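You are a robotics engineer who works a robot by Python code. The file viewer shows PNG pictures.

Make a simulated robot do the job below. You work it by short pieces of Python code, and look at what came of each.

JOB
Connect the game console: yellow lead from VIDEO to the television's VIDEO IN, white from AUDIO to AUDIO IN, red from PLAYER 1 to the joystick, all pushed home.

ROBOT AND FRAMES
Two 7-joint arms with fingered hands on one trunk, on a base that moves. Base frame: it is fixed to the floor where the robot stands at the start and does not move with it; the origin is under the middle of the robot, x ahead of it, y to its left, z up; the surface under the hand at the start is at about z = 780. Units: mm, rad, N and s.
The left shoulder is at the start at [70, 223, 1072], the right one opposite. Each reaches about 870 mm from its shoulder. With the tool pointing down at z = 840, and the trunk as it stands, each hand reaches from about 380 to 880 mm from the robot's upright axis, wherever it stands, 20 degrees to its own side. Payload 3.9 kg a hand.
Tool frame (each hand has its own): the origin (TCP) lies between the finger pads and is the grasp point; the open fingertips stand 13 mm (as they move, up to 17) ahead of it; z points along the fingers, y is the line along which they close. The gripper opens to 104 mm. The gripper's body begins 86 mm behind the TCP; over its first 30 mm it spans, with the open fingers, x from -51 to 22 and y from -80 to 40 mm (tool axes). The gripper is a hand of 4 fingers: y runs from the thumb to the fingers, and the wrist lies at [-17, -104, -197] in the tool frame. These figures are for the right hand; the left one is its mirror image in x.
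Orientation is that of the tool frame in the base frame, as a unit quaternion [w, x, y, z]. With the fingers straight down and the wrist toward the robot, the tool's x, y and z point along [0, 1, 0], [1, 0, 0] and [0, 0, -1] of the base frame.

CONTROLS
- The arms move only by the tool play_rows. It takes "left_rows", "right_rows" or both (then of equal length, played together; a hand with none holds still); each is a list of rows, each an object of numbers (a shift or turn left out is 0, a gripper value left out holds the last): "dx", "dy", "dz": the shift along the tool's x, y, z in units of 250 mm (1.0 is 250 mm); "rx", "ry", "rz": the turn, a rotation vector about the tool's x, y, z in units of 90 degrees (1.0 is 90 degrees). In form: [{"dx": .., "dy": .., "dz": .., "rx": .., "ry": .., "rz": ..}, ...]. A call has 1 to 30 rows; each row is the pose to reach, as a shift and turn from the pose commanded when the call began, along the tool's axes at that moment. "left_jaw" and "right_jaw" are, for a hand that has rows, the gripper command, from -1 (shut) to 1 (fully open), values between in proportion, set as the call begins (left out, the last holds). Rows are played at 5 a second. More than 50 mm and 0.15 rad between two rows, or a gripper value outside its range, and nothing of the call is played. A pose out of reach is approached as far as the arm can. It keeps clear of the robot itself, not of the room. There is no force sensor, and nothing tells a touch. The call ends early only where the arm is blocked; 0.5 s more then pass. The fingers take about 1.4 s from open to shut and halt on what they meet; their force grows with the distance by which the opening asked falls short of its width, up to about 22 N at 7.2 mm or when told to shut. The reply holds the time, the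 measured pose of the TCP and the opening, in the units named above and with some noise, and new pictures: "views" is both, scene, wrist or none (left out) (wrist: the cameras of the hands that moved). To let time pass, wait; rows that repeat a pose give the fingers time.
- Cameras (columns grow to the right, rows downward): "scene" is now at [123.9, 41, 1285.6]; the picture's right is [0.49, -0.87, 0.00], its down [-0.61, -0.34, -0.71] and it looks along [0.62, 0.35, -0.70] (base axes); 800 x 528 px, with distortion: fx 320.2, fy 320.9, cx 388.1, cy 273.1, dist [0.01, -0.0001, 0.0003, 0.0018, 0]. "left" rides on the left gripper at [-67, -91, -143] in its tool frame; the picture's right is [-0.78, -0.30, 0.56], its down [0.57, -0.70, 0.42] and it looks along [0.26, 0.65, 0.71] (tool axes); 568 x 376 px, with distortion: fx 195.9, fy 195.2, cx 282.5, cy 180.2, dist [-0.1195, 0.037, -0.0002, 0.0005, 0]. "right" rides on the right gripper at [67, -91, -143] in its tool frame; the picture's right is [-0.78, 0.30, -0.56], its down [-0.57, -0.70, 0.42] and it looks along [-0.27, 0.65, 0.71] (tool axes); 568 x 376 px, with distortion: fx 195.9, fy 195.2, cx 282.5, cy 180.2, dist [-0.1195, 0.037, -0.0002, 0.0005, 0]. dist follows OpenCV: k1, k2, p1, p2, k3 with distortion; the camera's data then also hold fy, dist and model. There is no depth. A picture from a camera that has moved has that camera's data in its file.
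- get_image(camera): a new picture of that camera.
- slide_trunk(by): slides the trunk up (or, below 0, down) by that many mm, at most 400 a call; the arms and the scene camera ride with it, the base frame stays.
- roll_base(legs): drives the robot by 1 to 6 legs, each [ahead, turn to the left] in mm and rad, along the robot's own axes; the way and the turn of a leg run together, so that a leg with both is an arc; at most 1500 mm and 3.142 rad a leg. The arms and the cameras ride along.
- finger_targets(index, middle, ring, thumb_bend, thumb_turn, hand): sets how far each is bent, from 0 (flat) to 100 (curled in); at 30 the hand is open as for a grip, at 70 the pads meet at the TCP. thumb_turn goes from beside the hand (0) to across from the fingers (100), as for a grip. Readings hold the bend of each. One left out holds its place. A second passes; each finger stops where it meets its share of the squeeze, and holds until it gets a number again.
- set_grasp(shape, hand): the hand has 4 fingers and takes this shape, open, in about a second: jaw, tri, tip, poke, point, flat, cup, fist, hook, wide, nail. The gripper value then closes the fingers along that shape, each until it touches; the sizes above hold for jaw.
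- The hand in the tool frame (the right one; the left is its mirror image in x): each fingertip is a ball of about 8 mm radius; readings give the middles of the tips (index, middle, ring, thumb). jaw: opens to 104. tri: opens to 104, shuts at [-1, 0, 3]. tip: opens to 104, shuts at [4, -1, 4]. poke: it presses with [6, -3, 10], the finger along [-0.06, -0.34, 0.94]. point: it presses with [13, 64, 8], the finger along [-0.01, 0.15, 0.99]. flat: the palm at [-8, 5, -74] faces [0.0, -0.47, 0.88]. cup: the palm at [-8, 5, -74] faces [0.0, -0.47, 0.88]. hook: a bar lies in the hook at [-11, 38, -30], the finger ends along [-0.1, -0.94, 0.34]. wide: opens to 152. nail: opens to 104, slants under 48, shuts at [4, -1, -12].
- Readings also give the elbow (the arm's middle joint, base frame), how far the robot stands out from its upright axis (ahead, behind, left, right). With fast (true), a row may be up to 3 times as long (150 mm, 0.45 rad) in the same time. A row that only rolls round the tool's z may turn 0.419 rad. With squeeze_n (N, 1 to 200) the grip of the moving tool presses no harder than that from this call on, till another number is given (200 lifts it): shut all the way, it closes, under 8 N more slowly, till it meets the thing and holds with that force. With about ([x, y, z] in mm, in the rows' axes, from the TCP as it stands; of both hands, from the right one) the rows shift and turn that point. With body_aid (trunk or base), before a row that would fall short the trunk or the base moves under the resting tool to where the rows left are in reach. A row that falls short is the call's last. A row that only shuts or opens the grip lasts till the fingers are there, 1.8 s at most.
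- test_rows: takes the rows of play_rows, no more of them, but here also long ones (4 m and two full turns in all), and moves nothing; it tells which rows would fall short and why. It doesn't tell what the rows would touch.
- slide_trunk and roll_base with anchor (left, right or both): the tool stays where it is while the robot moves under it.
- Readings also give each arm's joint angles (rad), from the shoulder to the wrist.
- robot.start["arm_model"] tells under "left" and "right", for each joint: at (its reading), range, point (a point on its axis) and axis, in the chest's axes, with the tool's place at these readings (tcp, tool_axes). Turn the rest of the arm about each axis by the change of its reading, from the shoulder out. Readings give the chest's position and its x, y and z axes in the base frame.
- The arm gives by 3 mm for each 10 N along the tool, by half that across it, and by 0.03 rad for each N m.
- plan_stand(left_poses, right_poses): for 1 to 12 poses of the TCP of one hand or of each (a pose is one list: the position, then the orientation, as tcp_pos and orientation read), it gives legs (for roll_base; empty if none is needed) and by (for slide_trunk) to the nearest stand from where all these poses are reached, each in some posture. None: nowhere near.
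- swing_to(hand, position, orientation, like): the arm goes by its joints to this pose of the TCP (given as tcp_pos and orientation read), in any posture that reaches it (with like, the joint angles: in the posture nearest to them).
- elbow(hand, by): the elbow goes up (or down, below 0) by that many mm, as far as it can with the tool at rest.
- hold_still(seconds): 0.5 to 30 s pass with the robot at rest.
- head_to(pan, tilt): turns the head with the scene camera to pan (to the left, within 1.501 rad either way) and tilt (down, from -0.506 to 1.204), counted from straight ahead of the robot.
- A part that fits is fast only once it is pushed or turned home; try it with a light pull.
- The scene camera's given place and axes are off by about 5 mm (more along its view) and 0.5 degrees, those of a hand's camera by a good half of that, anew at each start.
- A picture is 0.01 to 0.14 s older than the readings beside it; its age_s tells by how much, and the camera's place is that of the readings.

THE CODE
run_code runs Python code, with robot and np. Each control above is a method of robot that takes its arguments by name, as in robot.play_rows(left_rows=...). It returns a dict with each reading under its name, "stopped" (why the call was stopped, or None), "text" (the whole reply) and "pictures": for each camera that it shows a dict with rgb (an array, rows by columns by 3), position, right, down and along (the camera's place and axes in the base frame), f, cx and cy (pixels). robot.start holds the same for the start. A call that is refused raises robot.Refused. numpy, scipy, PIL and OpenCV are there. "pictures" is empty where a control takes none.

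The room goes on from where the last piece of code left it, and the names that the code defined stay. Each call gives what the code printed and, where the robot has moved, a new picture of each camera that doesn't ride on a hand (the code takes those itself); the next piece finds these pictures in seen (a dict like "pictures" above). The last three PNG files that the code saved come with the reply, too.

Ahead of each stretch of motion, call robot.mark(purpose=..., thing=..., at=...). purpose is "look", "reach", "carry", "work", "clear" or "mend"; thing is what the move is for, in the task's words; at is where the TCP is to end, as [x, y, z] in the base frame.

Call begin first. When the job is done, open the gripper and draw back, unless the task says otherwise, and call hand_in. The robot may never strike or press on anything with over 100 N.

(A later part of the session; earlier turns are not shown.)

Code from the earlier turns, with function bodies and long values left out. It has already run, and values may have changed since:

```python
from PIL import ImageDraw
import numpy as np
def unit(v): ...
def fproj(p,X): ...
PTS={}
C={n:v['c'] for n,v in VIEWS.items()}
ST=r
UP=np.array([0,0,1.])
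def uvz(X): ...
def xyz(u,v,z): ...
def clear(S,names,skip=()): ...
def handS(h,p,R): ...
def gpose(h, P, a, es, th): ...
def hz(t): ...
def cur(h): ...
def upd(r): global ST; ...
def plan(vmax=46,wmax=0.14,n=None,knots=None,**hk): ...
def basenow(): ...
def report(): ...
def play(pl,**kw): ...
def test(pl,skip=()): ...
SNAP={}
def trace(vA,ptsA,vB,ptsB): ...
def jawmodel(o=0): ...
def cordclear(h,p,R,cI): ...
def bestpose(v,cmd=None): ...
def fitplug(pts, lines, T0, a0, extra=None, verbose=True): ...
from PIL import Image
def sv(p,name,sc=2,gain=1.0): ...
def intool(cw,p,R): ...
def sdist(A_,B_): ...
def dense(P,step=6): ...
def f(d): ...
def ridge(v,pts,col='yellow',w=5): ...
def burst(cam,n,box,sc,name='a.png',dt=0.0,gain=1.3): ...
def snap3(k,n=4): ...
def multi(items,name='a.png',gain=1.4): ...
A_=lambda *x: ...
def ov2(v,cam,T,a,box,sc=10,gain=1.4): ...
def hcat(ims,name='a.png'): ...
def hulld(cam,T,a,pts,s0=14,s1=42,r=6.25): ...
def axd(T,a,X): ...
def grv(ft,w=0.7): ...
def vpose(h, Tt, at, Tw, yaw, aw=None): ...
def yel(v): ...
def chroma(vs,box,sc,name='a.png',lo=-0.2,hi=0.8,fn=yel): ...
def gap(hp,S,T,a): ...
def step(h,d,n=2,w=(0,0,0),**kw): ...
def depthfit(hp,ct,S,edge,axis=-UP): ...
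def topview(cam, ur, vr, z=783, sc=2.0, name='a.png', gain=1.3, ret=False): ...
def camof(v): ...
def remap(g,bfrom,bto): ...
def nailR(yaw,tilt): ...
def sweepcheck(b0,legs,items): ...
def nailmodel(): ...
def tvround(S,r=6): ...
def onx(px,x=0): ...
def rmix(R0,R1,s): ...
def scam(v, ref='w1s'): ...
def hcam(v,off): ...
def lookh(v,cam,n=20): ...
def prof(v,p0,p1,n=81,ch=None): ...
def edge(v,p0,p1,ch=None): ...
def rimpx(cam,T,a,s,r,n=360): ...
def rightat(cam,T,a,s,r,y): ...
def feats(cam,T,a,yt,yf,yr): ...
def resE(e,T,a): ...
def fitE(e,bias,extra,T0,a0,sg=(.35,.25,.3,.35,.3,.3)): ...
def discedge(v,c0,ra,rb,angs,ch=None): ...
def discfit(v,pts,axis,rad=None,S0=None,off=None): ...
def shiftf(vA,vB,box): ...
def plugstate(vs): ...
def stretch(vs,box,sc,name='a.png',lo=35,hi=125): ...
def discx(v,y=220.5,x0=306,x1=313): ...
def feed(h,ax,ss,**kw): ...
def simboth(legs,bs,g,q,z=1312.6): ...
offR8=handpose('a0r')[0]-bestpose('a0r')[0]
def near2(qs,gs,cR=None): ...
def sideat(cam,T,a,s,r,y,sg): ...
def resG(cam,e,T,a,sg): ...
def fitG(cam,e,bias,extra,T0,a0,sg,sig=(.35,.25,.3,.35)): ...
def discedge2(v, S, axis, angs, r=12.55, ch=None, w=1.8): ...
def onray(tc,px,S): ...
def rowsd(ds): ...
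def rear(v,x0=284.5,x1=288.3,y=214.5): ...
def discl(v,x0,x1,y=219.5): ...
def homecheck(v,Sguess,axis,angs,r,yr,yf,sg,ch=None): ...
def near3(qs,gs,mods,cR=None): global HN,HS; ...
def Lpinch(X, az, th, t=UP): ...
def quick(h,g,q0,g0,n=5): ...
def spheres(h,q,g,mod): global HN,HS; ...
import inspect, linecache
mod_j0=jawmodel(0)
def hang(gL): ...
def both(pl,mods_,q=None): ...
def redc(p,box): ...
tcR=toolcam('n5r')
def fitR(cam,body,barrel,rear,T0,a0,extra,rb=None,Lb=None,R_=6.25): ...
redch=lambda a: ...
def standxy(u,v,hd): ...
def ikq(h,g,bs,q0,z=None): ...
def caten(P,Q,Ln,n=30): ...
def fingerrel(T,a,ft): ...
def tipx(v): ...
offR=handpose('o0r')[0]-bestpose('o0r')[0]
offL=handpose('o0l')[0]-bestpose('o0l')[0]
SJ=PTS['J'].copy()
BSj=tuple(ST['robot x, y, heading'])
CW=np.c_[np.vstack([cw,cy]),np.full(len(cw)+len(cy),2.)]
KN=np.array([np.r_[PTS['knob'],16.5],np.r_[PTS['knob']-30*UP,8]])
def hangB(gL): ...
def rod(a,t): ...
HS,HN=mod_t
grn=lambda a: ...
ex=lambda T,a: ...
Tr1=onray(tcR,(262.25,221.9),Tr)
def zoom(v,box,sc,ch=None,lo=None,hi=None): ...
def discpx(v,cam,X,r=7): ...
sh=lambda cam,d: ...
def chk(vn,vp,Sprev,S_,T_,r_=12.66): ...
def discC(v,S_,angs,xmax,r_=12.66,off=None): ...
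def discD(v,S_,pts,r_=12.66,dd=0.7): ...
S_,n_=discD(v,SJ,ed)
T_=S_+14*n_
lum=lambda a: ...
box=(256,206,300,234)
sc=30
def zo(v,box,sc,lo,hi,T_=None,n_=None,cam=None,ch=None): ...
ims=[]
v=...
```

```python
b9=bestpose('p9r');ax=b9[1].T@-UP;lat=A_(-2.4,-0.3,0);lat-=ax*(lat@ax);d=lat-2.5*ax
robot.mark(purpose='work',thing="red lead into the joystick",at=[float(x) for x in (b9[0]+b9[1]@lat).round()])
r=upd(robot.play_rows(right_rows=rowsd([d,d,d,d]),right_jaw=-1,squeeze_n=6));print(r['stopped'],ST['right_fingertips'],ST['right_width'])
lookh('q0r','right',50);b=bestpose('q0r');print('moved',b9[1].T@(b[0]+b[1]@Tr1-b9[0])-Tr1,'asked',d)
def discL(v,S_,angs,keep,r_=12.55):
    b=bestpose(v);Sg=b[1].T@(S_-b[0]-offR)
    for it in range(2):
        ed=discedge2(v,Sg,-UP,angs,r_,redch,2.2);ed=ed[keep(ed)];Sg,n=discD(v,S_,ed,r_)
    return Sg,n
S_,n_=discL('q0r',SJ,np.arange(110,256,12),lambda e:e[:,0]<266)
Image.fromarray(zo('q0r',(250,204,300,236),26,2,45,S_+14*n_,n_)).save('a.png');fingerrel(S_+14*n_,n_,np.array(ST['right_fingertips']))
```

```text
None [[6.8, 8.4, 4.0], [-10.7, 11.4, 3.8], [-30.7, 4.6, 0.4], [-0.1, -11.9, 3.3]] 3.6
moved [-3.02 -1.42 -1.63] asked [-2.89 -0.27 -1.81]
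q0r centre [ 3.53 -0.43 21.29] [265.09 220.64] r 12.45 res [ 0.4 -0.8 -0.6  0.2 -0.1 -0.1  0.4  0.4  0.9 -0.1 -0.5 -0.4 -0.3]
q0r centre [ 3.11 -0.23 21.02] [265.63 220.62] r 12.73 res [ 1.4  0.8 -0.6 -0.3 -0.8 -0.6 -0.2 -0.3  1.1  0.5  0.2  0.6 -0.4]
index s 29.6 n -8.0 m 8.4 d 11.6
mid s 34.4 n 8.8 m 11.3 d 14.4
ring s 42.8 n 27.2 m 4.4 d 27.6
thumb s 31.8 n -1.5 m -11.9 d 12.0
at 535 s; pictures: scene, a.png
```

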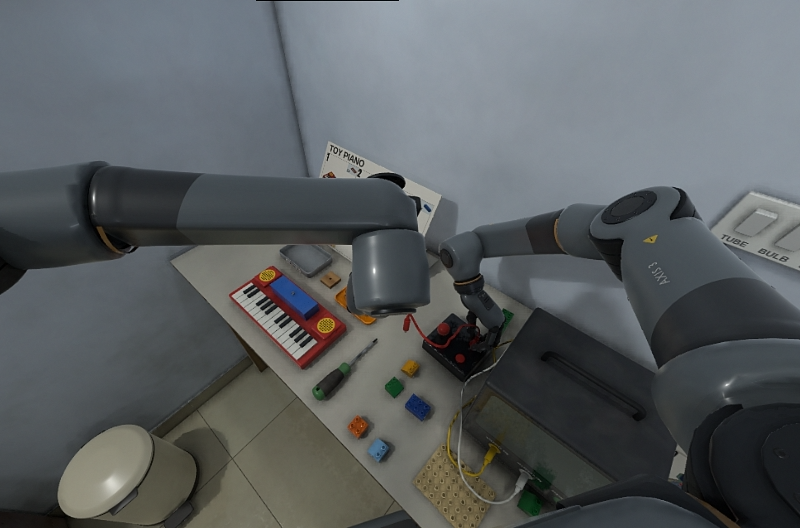

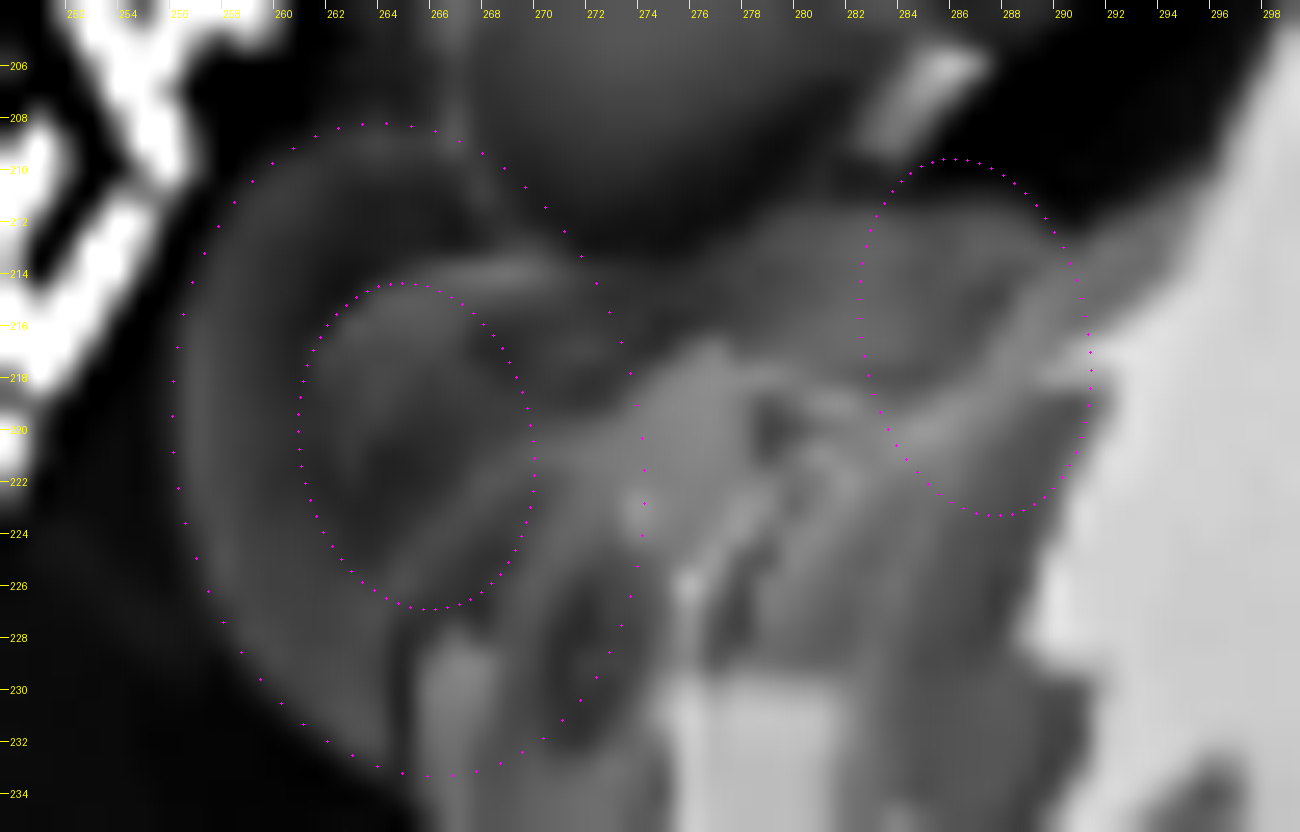

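```python
b=bestpose('q0r');ax=b[1].T@-UP;e1=unit(A_(1,0,0)-ax*ax[0]);e2=np.cross(ax,e1);c0=-0.9*e1+0.9*e2
ds=[c0,c0+2*ax,c0+4.2*ax-0.8*e1,c0+6*ax+0.8*e1,c0+6.8*ax-1.2*e1,c0+6.8*ax+1.2*e1,c0+6.8*ax,c0+6.8*ax]
r=upd(robot.play_rows(right_rows=rowsd(ds),right_jaw=-1,squeeze_n=17));print(r['stopped'],ST['right_fingertips'],ST['right_width'])
lookh('q1r','right',60);b1=bestpose('q1r');mv=b[1].T@(b1[0]+b1[1]@Tr1-b[0])-Tr1;print('moved along',mv@ax,'side',mv@e1,mv@e2)
S_,n_=discL('q1r',SJ,np.arange(110,256,12),lambda e:e[:,0]<266.5)
Image.fromarray(zo('q1r',(250,204,300,236),26,2,45,S_+14*n_,n_)).save('a.png');fingerrel(S_+14*n_,n_,np.array(ST['right_fingertips']))
```

```text
None [[7.1, 5.2, 3.9], [-11.0, 11.0, 5.7], [-30.8, 1.8, -0.1], [-1.1, -9.9, 3.1]] 1.7
moved along 1.6251922750056569 side 0.03353723211674137 0.5818476150528076
q1r centre [ 3.18 -0.89 19.7 ] [266.01 220.78] r 12.19 res [-1.4 -1.2 -0.6  0.3  1.   1.1  0.4  0.8  0.3 -0.8 -1.  -0.5 -0.8]
q1r centre [ 2.52 -0.31 19.11] [267.04 220.48] r 12.6 res [ 0.6 -0.1 -0.9 -0.   0.8  0.9 -1.  -0.3 -0.6  0.2  0.7  0.5 -0.4]
index s 27.6 n -8.4 m 5.3 d 9.9
mid s 30.6 n 9.6 m 11.1 d 14.6
ring s 41.2 n 27.2 m 1.7 d 27.3
thumb s 30.3 n -0.6 m -9.8 d 9.9
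at 537 s; pictures: scene, a.png
```

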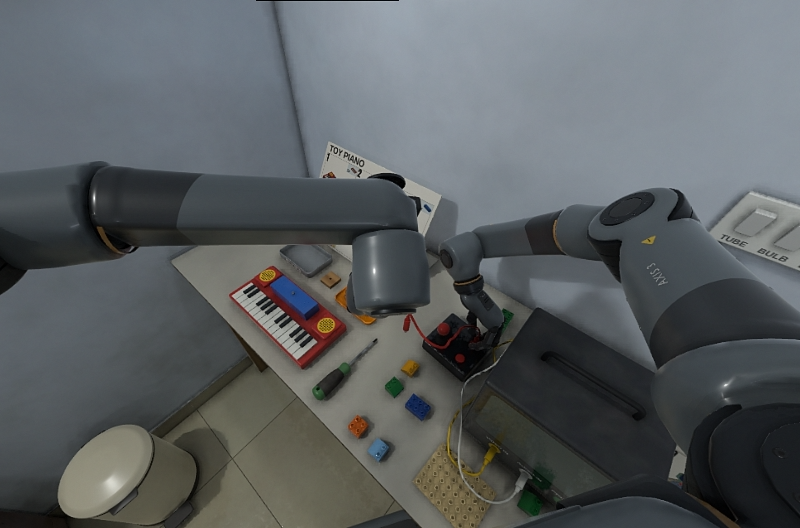

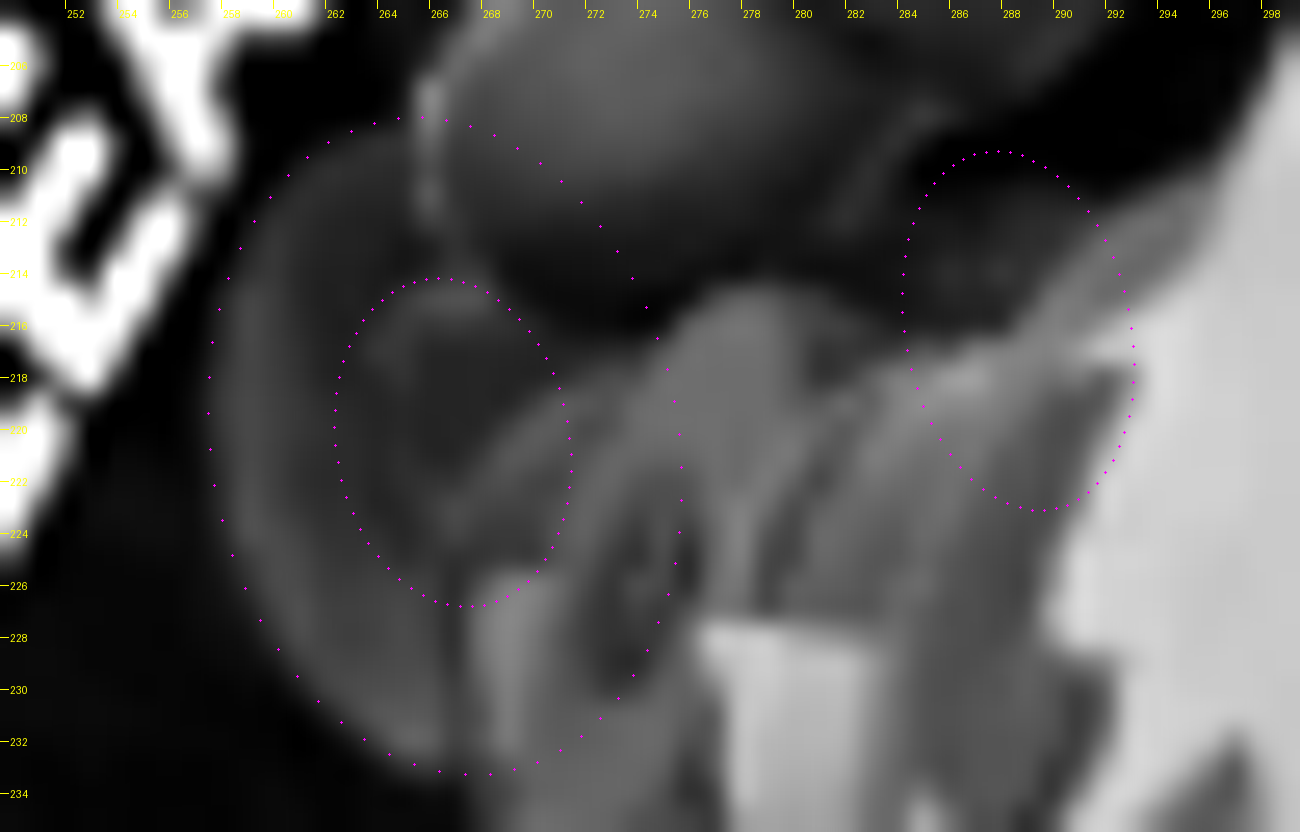

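```python
lookh('q1l','left',30);lookh('q1s','scene',30);lookh('q1r2','right',10)
sv(SNAP['q1r2']['p'],'c.png',2,1.5)
multi([('q1l',(290,200,340,245),16,None),('q1s',(392,300,432,345),16,None)],'a.png',1.2);multi([('q1l',(230,225,380,335),7,None),('q1s',(400,300,500,370),8,None)],'b.png',1.3)
```

```text
at 537 s; pictures: c.png, a.png, b.png
```

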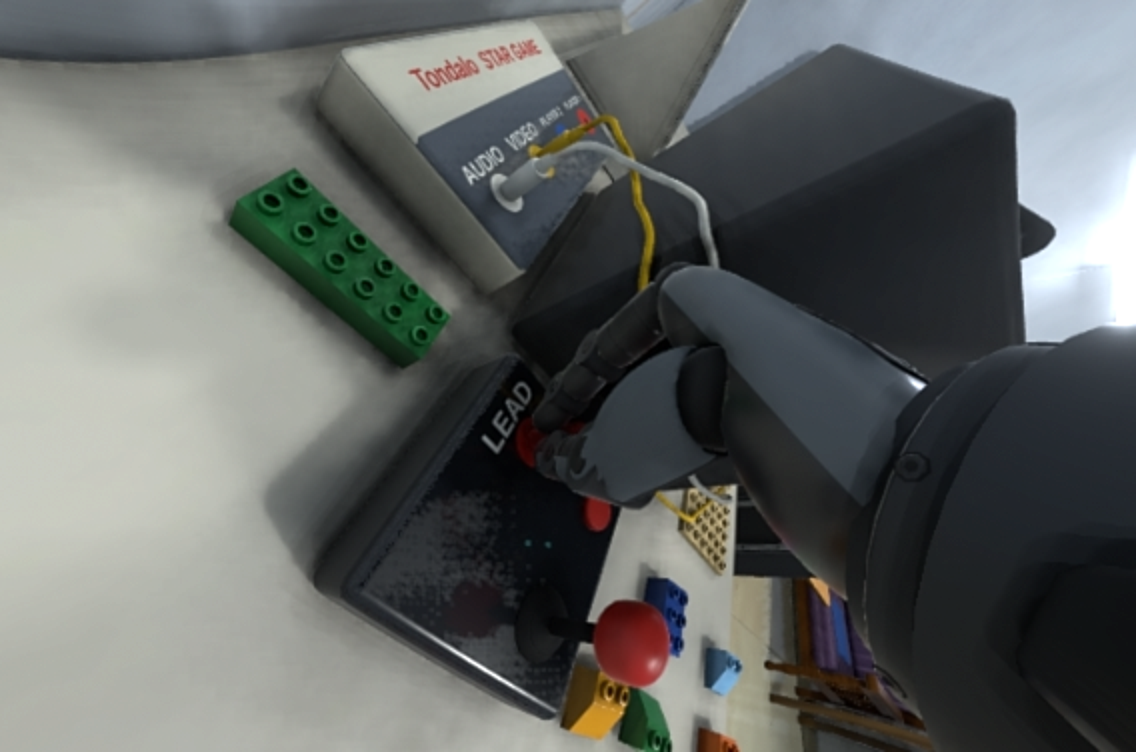

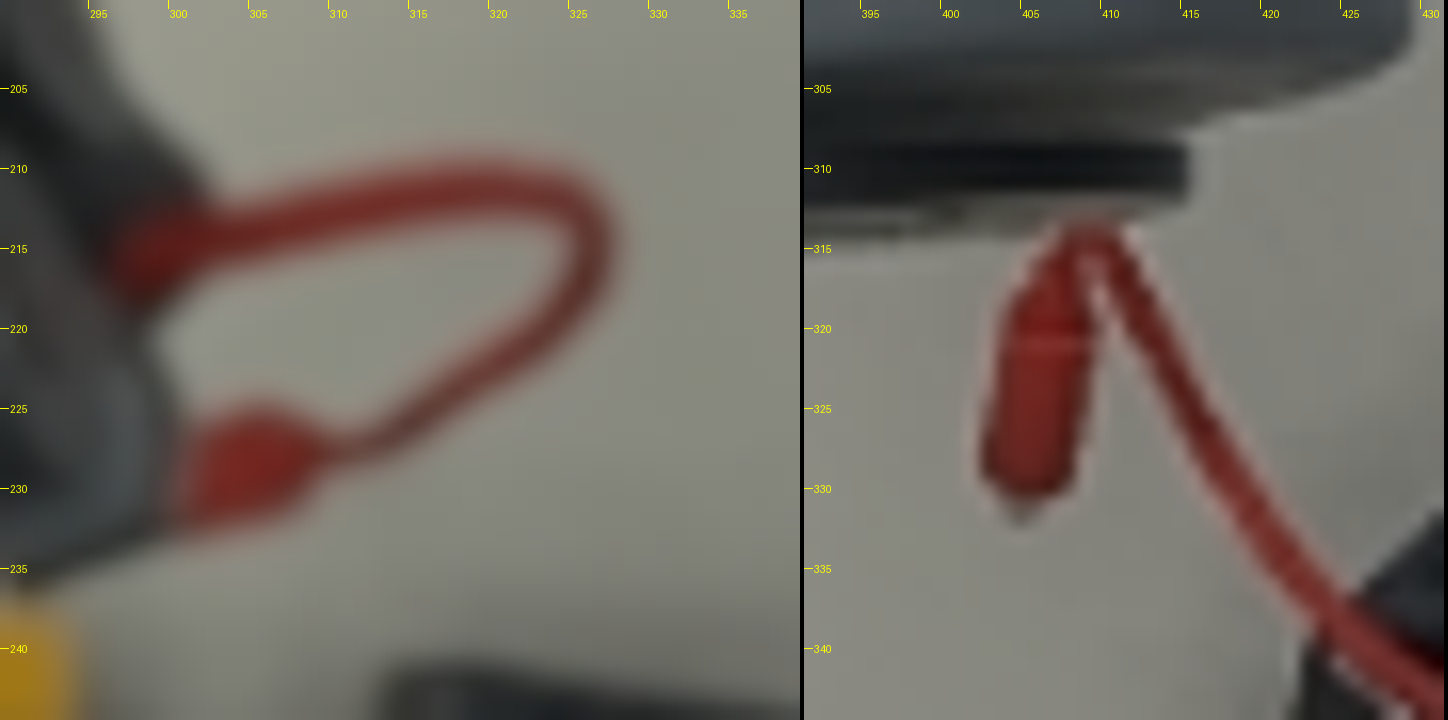

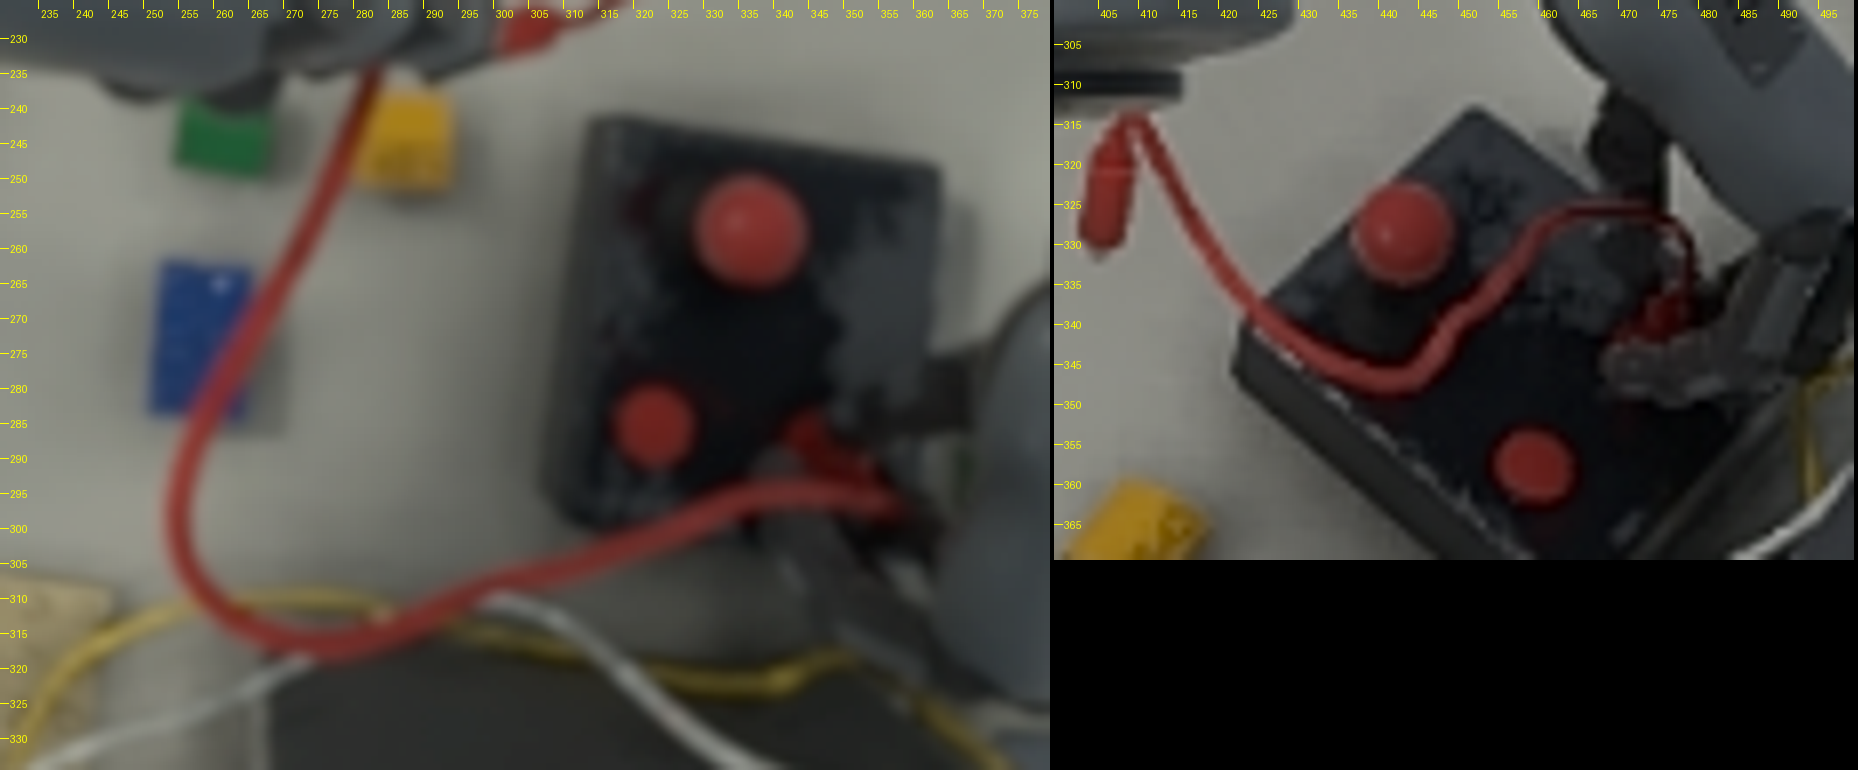

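```python
cL=sh(hcam('q1l',offL),A_(0.3,-0.6));cS=sh(scam('q1s','o0s'),A_(0.5,0.25));C['q1l']=cL;C['q1s']=cS
T_,a_=fitplug([(cL,42,(305.3,228.6),.6),(cL,53,(308.5,228.2),1.0),(cS,14,(405.3,328.3),.4),(cS,42,(406.6,320.2),.5),(cS,6,(404.9,331.2),.6)],[(cL,(302,230.3),.7),(cS,(408,315),.6)],xyz(527,906,905),-UP)
print(uvz(T_),uvz(a_),uvz(cur('left')[0]));TB1,aB1=T_.copy(),a_.copy()
rl=ridge('q1l',[(282,237),(276,252),(268,267),(260,281),(255,295),(257,308),(266,315.5),(278,316.5),(292,311.5),(306,306.5),(320,302),(333,296.5),(344,294.5),(355,296)],'red',4)
rs=ridge('q1s',[(403,300),(410.5,315),(414,323),(419,331),(425,338.5),(433,344),(441,347),(446,344.5),(450,339),(455,335),(459,329),(464,326),(470,325.5),(476,327),(479,331)][1:],'red',2.5)
tl=trace('q1l',rl,'q1s',rs);print(np.c_[uvz(tl[:,:3]),tl[:,3]].round())
```

```text
tip [444.35 946.57 915.6 ] a [-0.15 -0.04 -0.99] res [ 0.   0.1 -0.8 -0.1  0.3  0.7  0.9 -0.6  0.1 -0.4  1.2  0.1] sd [2.16 1.7  3.36 1.65 2.44]
[515.84 909.58 915.6 ] [-0.15 -0.03 -0.99] [ 476.81  906.11 1098.1 ]
[[ 482.  891. 1038.    6.]
 [ 473.  875. 1063.    1.]
 [ 466.  860. 1071.    0.]
 [ 460.  847. 1072.    0.]
 [ 457.  833. 1068.    0.]
 [ 460.  819. 1058.    0.]
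 [ 470.  809. 1044.    0.]
 [ 484.  804. 1033.    0.]
 [ 501.  806. 1019.    0.]
 [ 520.  808. 1006.    0.]
 [ 543.  811.  989.    0.]
 [ 567.  814.  971.    0.]
 [ 591.  814.  953.    0.]
 [ 624.  805.  919.    0.]]
at 537 s; pictures: none, as the robot has not moved
```

```python
c,Rc=basenow();qs={h:np.array(ST[h+'_joint angles']) for h in('left','right')};SL=spheres('left',qs['left'],cur('left'),mod_j0)
cR_long=dense(np.vstack([cur('left')[0],tl[1:,:3],xyz(645,800,897),SJ+50*UP,SJ]),5);CL=np.c_[cR_long,np.full(len(cR_long),2.)]
cordB=dense([TB1,TB1-53*aB1,TB1-85*aB1,xyz(528,912,1050),xyz(510,915,1092),cur('left')[0]],4);mod_g=jawmodel(10)
for es in (-30,-20,-10,0,10,20):
    g=gpose('right',TB1-30.5*aB1,aB1,hz(np.radians(es)),np.radians(57));q2,e2=ikq('right',g,BSj,qs['right']);S=spheres('right',q2,g,mod_g)
    print(es,q2.round(2),e2['marg'],e2['arm'],clear(handS('right',*g),HN),'L',round(sdist(SL,S)),'long cord',round(sdist(CL,S)),'own cord',cordclear('right',*g,cordB))
```

```text
-30 [ 1.15  0.88 -1.72  1.05 -0.64  1.65 -0.15] 0.36 (113.1, 'card2', 'fore') (86.6, 'knob', 'thumb') L 62 long cord 37 own cord 8.1
-20 [ 1.19  0.81 -1.76  0.96 -0.7   1.74 -0.29] 0.27 (111.0, 'card2', 'fore') (86.1, 'knob', 'index') L 65 long cord 41 own cord 8.8
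-10 [ 1.23  0.73 -1.79  0.89 -0.77  1.81 -0.42] 0.19 (116.6, 'card2', 'fore') (82.3, 'knob', 'index') L 68 long cord 45 own cord 9.4
0 [ 1.27  0.67 -1.82  0.83 -0.85  1.87 -0.56] 0.14 (129.0, 'card2', 'fore') (78.3, 'knob', 'index') L 71 long cord 49 own cord 10.0
10 [ 1.3   0.62 -1.85  0.81 -0.93  1.9  -0.7 ] 0.11 (146.4, 'card2', 'fore') (74.5, 'knob', 'index') L 71 long cord 53 own cord 10.3
20 [ 1.34  0.58 -1.87  0.81 -1.02  1.91 -0.82] 0.1 (167.1, 'card2', 'fore') (71.3, 'knob', 'index') L 68 long cord 54 own cord 10.5
at 537 s; pictures: none, as the robot has not moved
```

```python
gG=gpose('right',TB1-30.5*aB1-offR,aB1,hz(np.radians(-18)),np.radians(57));gW=(gG[0]-gG[1]@A_(-30,4,46),gG[1]);p0,R0=cur('right');print(uvz(p0).round(),uvz(gW[0]).round())
pc=p0-5*UP  # the commanded pose is lower by the push
ks=[(p0+xyz(6,0,32),R0),(p0+xyz(24,6,75),rmix(R0,gW[1],0.15)),(xyz(672,850,972),rmix(R0,gW[1],0.5)),(xyz(622,888,984),rmix(R0,gW[1],0.85)),gW]
plR=plan(right=ks,vmax=26,wmax=0.08)['right'];pl=dict(right=[(p0,R0)]*3+plR);HS,HN=mod_g;ok=test(pl,skip=('joy',));w,q1=both(pl,dict(left=mod_j0,right=mod_g));print(w)
HS,HN=mod_g;print([(round(sdist(CL[:-10],handS('right',*x))),round(sdist(KN,handS('right',*x))),round(sdist(CW,handS('right',*x)))) for x in pl['right']])
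```

```text
[652. 798. 839.] [572. 900. 962.]
right 18 rows hand (24.9, 'TV', 'mid', 0) arm (56.3, 'wall', 'fore', 11) marg (0.06, 6, 12) self 171.6 q [ 1.21  0.81 -1.79  0.82 -0.72  1.86 -0.42] elbow [ 559.  728. 1265.]
['every row is in reach']
[133, 133, 133, 134, 137, 145, 162, 175, 176, 169, 160, 152, 144, 125, 112, 105, 102, 99]
[(10, 35, -8), (10, 35, -8), (10, 35, -8), (15, 35, -9), (16, 36, -8), (14, 44, 2), (13, 57, 19), (21, 67, 38), (33, 76, 60), (47, 87, 84), (57, 95, 101), (58, 94, 114), (57, 88, 126), (53, 85, 136), (47, 80, 138), (40, 76, 139), (35, 73, 139), (33, 72, 138)]
at 537 s; pictures: scene
```

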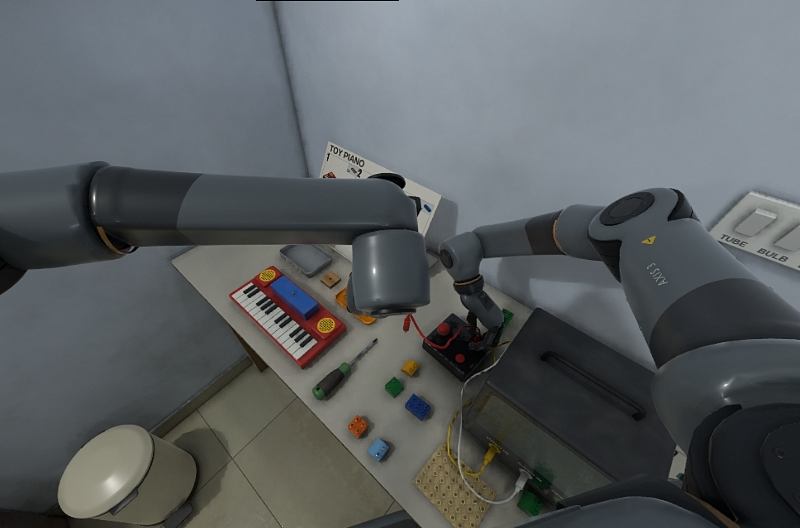

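```python
ks=[(p0+xyz(6,0,32),R0),(p0+xyz(22,6,72),rmix(R0,gW[1],0.05)),(xyz(665,848,950),rmix(R0,gW[1],0.28)),(xyz(618,886,968),rmix(R0,gW[1],0.68)),gW]
plR=plan(right=ks,vmax=26,wmax=0.08)['right'];pl=dict(right=[(p0+1*UP,R0)]*3+plR);HS,HN=mod_g;ok=test(pl,skip=('joy',));w,q1=both(pl,dict(left=mod_j0,right=mod_g));print(min(w))
HS,HN=mod_g;cl_=[(round(sdist(CL[:-10],handS('right',*x))),round(sdist(KN,handS('right',*x)))) for x in pl['right']];print(cl_)
if ok and min(w)>40 and min(x[0] for x in cl_)>5:
    robot.mark(purpose='reach',thing="red lead, console plug",at=[float(x) for x in gW[0].round()])
    r=play(dict(right=[(p+5*UP,R_) for p,R_ in pl['right']]),right_jaw=-0.42,squeeze_n=13);report();print(ST['right_fingertips'],ST['left_fingertips'])
    lookh('r0r','right',24);lookh('r0s','scene',24);lookh('r0l','left',24)
    cR_=hcam('r0r',offR);cL=sh(hcam('r0l',offL),A_(0.3,-0.6));cS=sh(scam('r0s','o0s'),A_(0.5,0.25));u,v=fproj(cR_,TB1-26*aB1).round().astype(int)
    hcat([ov2('r0l',cL,TB1,aB1,(290,210,325,245),12,1.1),ov2('r0s',cS,TB1,aB1,(392,305,427,340),12,1.1),ov2('r0r',cR_,TB1,aB1,(u-28,v-18,u+28,v+17),12,1.1)]);sv(SNAP['r0r']['p'],'b.png',2,1.3)
```

```text
right 18 rows hand (24.9, 'TV', 'mid', 0) arm (84.0, 'card2', 'fore', 17) marg (0.13, 6, 13) self 171.6 q [ 1.21  0.81 -1.78  0.82 -0.72  1.86 -0.42] elbow [ 559.  728. 1265.]
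['every row is in reach']
99
[(11, 35), (11, 35), (11, 35), (15, 35), (17, 36), (14, 44), (13, 56), (17, 63), (23, 66), (34, 71), (41, 74), (44, 73), (45, 70), (43, 69), (40, 69), (36, 70), (34, 72), (33, 72)]
right err [-2.2   0.96 -3.28] mrad [ 1.92 -0.06  4.1 ]
["right joints allow a turn about the tool's z of: [3.665, -2.618]"]
left [ 406.   941.4 1097.5] w 0.1 q [ 1.62  0.55 -1.41  1.89 -2.04  1.45 -0.14] elbow [46.9, 1067.1, 1366.1] arm (257.9, 'TV', 'fore') hand (176.3, 'TV', 'thumb')
right [499.4 941.9 964.1] w 29.3 q [ 1.22  0.82 -1.78  0.84 -0.72  1.86 -0.41] elbow [561.0, 727.2, 1266.2] arm (87.0, 'card2', 'fore') hand (69.8, 'knob', 'index')
t 540.4 chest [80.0, 612.5, 1312.1] [80.0, 612.7, 1.057]
[[9.2, 22.6, 4.5], [-11.0, 23.3, 4.0], [-31.1, 22.5, -0.5], [0.2, -23.8, 3.5]] [[-7.3, 2.8, 3.6], [11.4, 3.8, 5.1], [29.6, 0.7, -0.3], [1.2, -6.2, 3.9]]
at 540 s; pictures: scene, a.png, b.png
```

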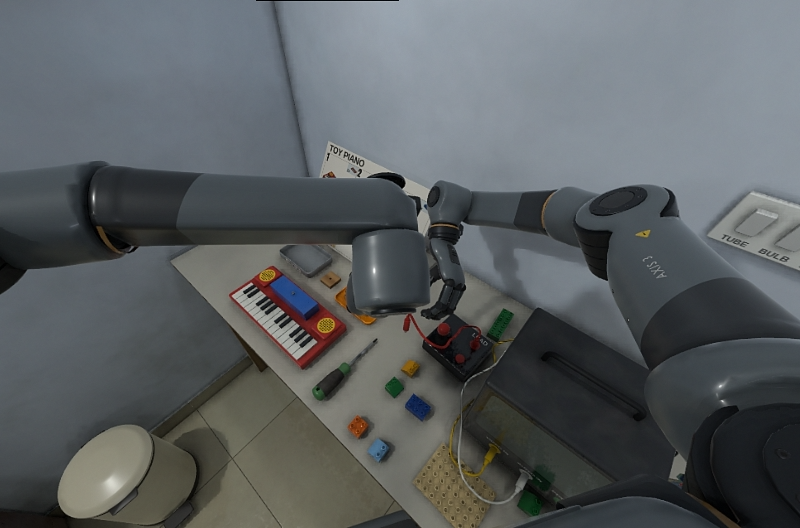

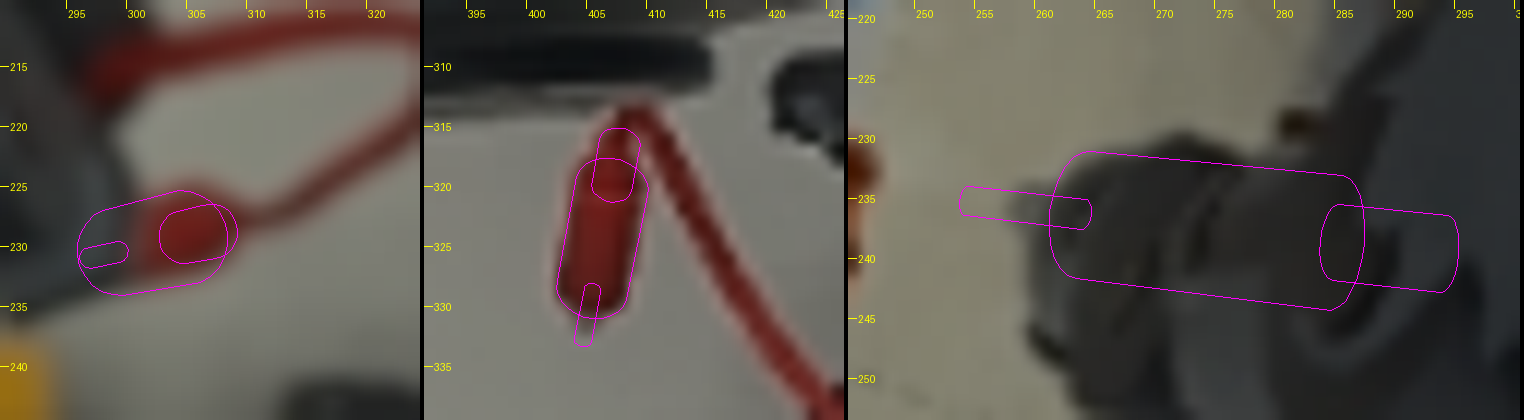

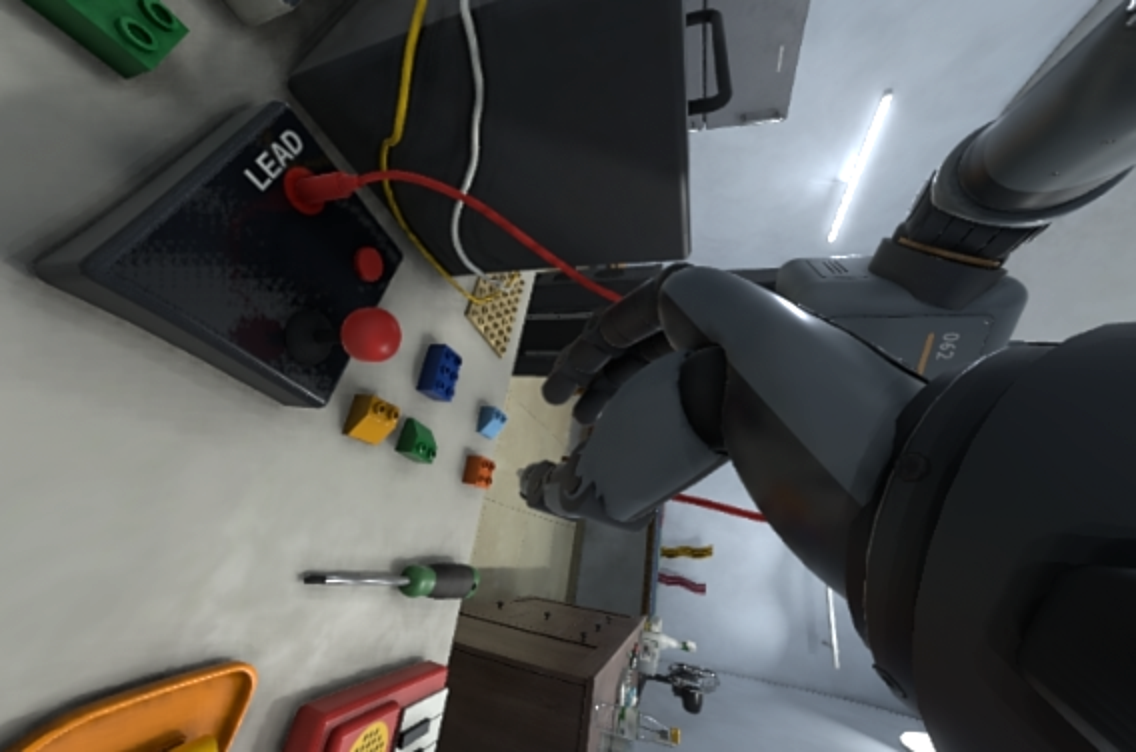

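```python
v='r0r';print(edge(v,(255.5,236.2),(260,236.2)),edge(v,(260,231.5),(260,236)),edge(v,(260,236.5),(260,241)))
T_,a_=fitplug([(cL,42,(305.4,228.2),.6),(cL,53,(308.6,227.8),1.0),(cS,14,(405.3,328.0),.4),(cS,42,(406.6,320.0),.5),(cS,6,(404.9,331.0),.6),(cR_,6.3,(258.9,236.3),.4)],[(cL,(302,230.0),.7),(cS,(408,315),.6)],TB1,aB1)
print(uvz(T_),uvz(a_));TB1,aB1=T_.copy(),a_.copy();HS,HN=mod_g
g=gpose('right',T_-30.5*a_-offR,a_,hz(np.radians(-18)),np.radians(57));g=(T_-30.5*a_-offR-g[1]@A_(0.0,1.2,1.6),g[1]);pre=(g[0]-g[1]@A_(-12,1,19),g[1])
pl=plan(right=[pre,g],vmax=13,wmax=0.05);ok=test(pl);P_=dense([T_-14*a_,T_-50*a_],3);plug=np.c_[P_,np.full(len(P_),6.3)];print([round(sdist(plug,handS('right',*x)),1) for x in pl['right']])
w,q1=both(pl,dict(left=mod_j0,right=mod_g));print(w)
if ok and min(w)>40:
    robot.mark(purpose='reach',thing='red lead, console plug',at=[float(x) for x in g[0].round()])
    r=play(pl);print(ST['right_fingertips'])
    lookh('r1r','right',30);lookh('r1s','scene',24);lookh('r1l','left',24)
    cR_=hcam('r1r',offR);cL=sh(hcam('r1l',offL),A_(0.3,-0.6));cS=sh(scam('r1s','o0s'),A_(0.5,0.25));u,v=fproj(cR_,TB1-26*aB1).round().astype(int)
    hcat([ov2('r1l',cL,TB1,aB1,(290,210,325,245),12,1.3),ov2('r1s',cS,TB1,aB1,(392,305,427,340),12,1.3),ov2('r1r',cR_,TB1,aB1,(u-28,v-18,u+28,v+17),12,1.3)])
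```

```text
[257.72 236.2 ] [260.   233.61] [260.   237.25]
tip [444.32 947.14 915.97] a [-0.17 -0.05 -0.98] res [-0.1  0.6 -0.7  0.1  0.1  0.8  0.7 -1.2 -0.  -0.4 -0.1 -0.   0.8  0.4] sd [0.88 0.53 0.5  1.33 1.55]
[515.86 910.15 915.97] [-0.17 -0.04 -0.98]
right 6 rows hand (69.7, 'knob', 'index', 0) arm (86.6, 'card2', 'fore', 0) marg (0.15, 6, 0) self 166.9 q [ 1.2   0.76 -1.77  0.9  -0.7   1.79 -0.32] elbow [ 551.  735. 1255.]
['every row is in reach']
[16.8, 9.5, 6.0, 8.3, 9.8, 9.3]
[92, 86, 79, 73, 68, 66]
right err [ 1.31 -1.07 -0.55] mrad [-0.04 -1.33 -4.79]
["right joints allow a turn about the tool's z of: [6.283, -2.618]"]
[[9.2, 22.6, 4.5], [-11.0, 23.3, 4.0], [-31.1, 22.5, -0.5], [0.2, -23.8, 3.5]]
at 542 s; pictures: scene, a.png
```

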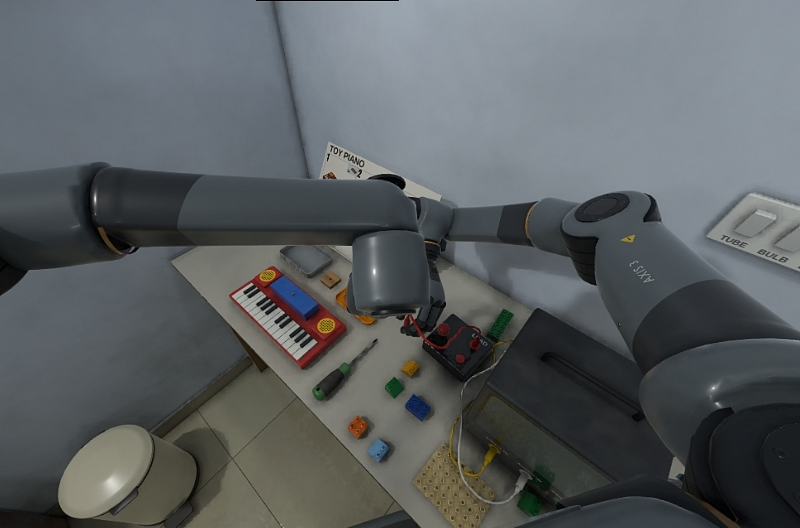

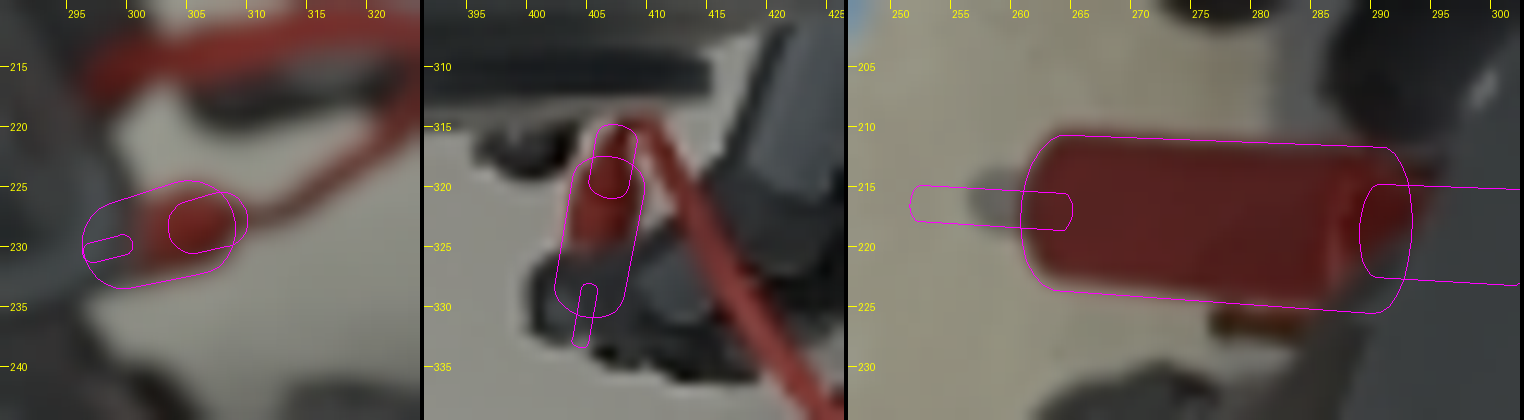

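```python
v='r1r';bp=bestpose(v);hp=(bp[0]+offR,bp[1]);ft=np.array(ST['right_fingertips']);cSr=intool(cS,*hp);cLr=intool(cL,*hp)
E={}
E['tip']=edge(v,(253.5,216.2),(259,216.2),lum);E['btop']=edge(v,(259.3,211),(259.3,216),lum);E['bbot']=edge(v,(259.3,216.5),(259.3,221.5),lum)
E['front']=edge(v,(259,212.3),(265,212.3),lum);E['front2']=edge(v,(258.5,220.8),(265,220.8),lum)
for x in (266,271,276): E['top%d'%x]=edge(v,(x,207),(x,214),lum);E['bot%d'%x]=edge(v,(x-1,220),(x-1,227),lum)
print({k:E[k].round(2).tolist() for k in E});print(lum(SNAP[v]['f'])[213:222,283:293].round(0))
ex=lambda T,a:np.r_[(fproj(cSr,T-42*a)-[406.6,320.0])/0.6,(fproj(cLr,T-42*a)-[305.4,228.2])/0.6,(fproj(cLr,T-53*a)-[308.6,227.8])/1.0,(a-hp[1].T@aB1)/0.04]
Tt,at=fitR(tcR,[E[k] for k in E if k[:3] in('top','bot','fro')],[E['tip'],E['btop'],E['bbot']],[],hp[1].T@(TB1-hp[0]),hp[1].T@aB1,ex)
print('point 30.5',Tt-30.5*at,'by readings',hp[1].T@(TB1-30.5*aB1-hp[0]),fproj(cSr,ft).round(1),fproj(cLr,ft).round(1))
Image.fromarray(np.vstack([zo(v,(250,205,300,230),26,15,60,Tt,at),zo('n5r',(250,205,300,230),26,15,60)])).save('a.png');multi([('r1l',(285,205,330,250),14,fproj(cLr,ft)),('r1s',(390,305,430,345),16,fproj(cSr,ft))],'b.png',1.5)
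```

```text
{'tip': [256.49, 216.2], 'btop': [259.3, 213.51], 'bbot': [259.3, 219.01], 'front': [262.2, 212.3], 'front2': [261.58, 220.8], 'top266': [266.0, 210.32], 'bot266': [265.0, 223.13], 'top271': [271.0, 210.6], 'bot271': [270.0, 223.57], 'top276': [276.0, 211.13], 'bot276': [275.0, 224.26]}
[[29. 28. 28. 28. 26. 24. 25. 25. 29. 29.]
 [29. 29. 29. 28. 27. 27. 26. 26. 29. 26.]
 [30. 30. 29. 28. 28. 32. 28. 24. 24. 26.]
 [30. 29. 28. 27. 30. 31. 21. 21. 21. 22.]
 [29. 28. 27. 27. 31. 30. 20. 20. 21. 20.]
 [28. 27. 27. 27. 32. 22. 20. 20. 20. 20.]
 [27. 27. 27. 28. 36. 24. 21. 21. 21. 23.]
 [27. 27. 25. 28. 40. 27. 22. 23. 25. 28.]
 [27. 26. 25. 30. 44. 34. 27. 26. 27. 28.]]
[15.01  0.71 28.17] [0.54 0.03 0.84] th 57.2 rb 2.69 Lb 7.76 res [ 0.2 -0.2 -0.1 -0.5  0.1 -0.9 -0.9  0.1 -0.  -0.2  0.2  0.3 -0.1 -0.1  0.4 -0.6 -0.2 -0.1  0.7  0.  -0.  -0.1] sd [0.8 0.8 1.1 1.7 1.2 0.1 0.4]
point 30.5 [-1.52 -0.23  2.55] by readings [-1.41 -0.63  2.17] [[415.  332.5]
 [409.1 332. ]
 [403.8 329.4]
 [400.5 316.5]] [[300.5 244.2]
 [293.6 240.2]
 [288.4 235.5]
 [307.7 216.9]]
at 542 s; pictures: a.png, b.png
```

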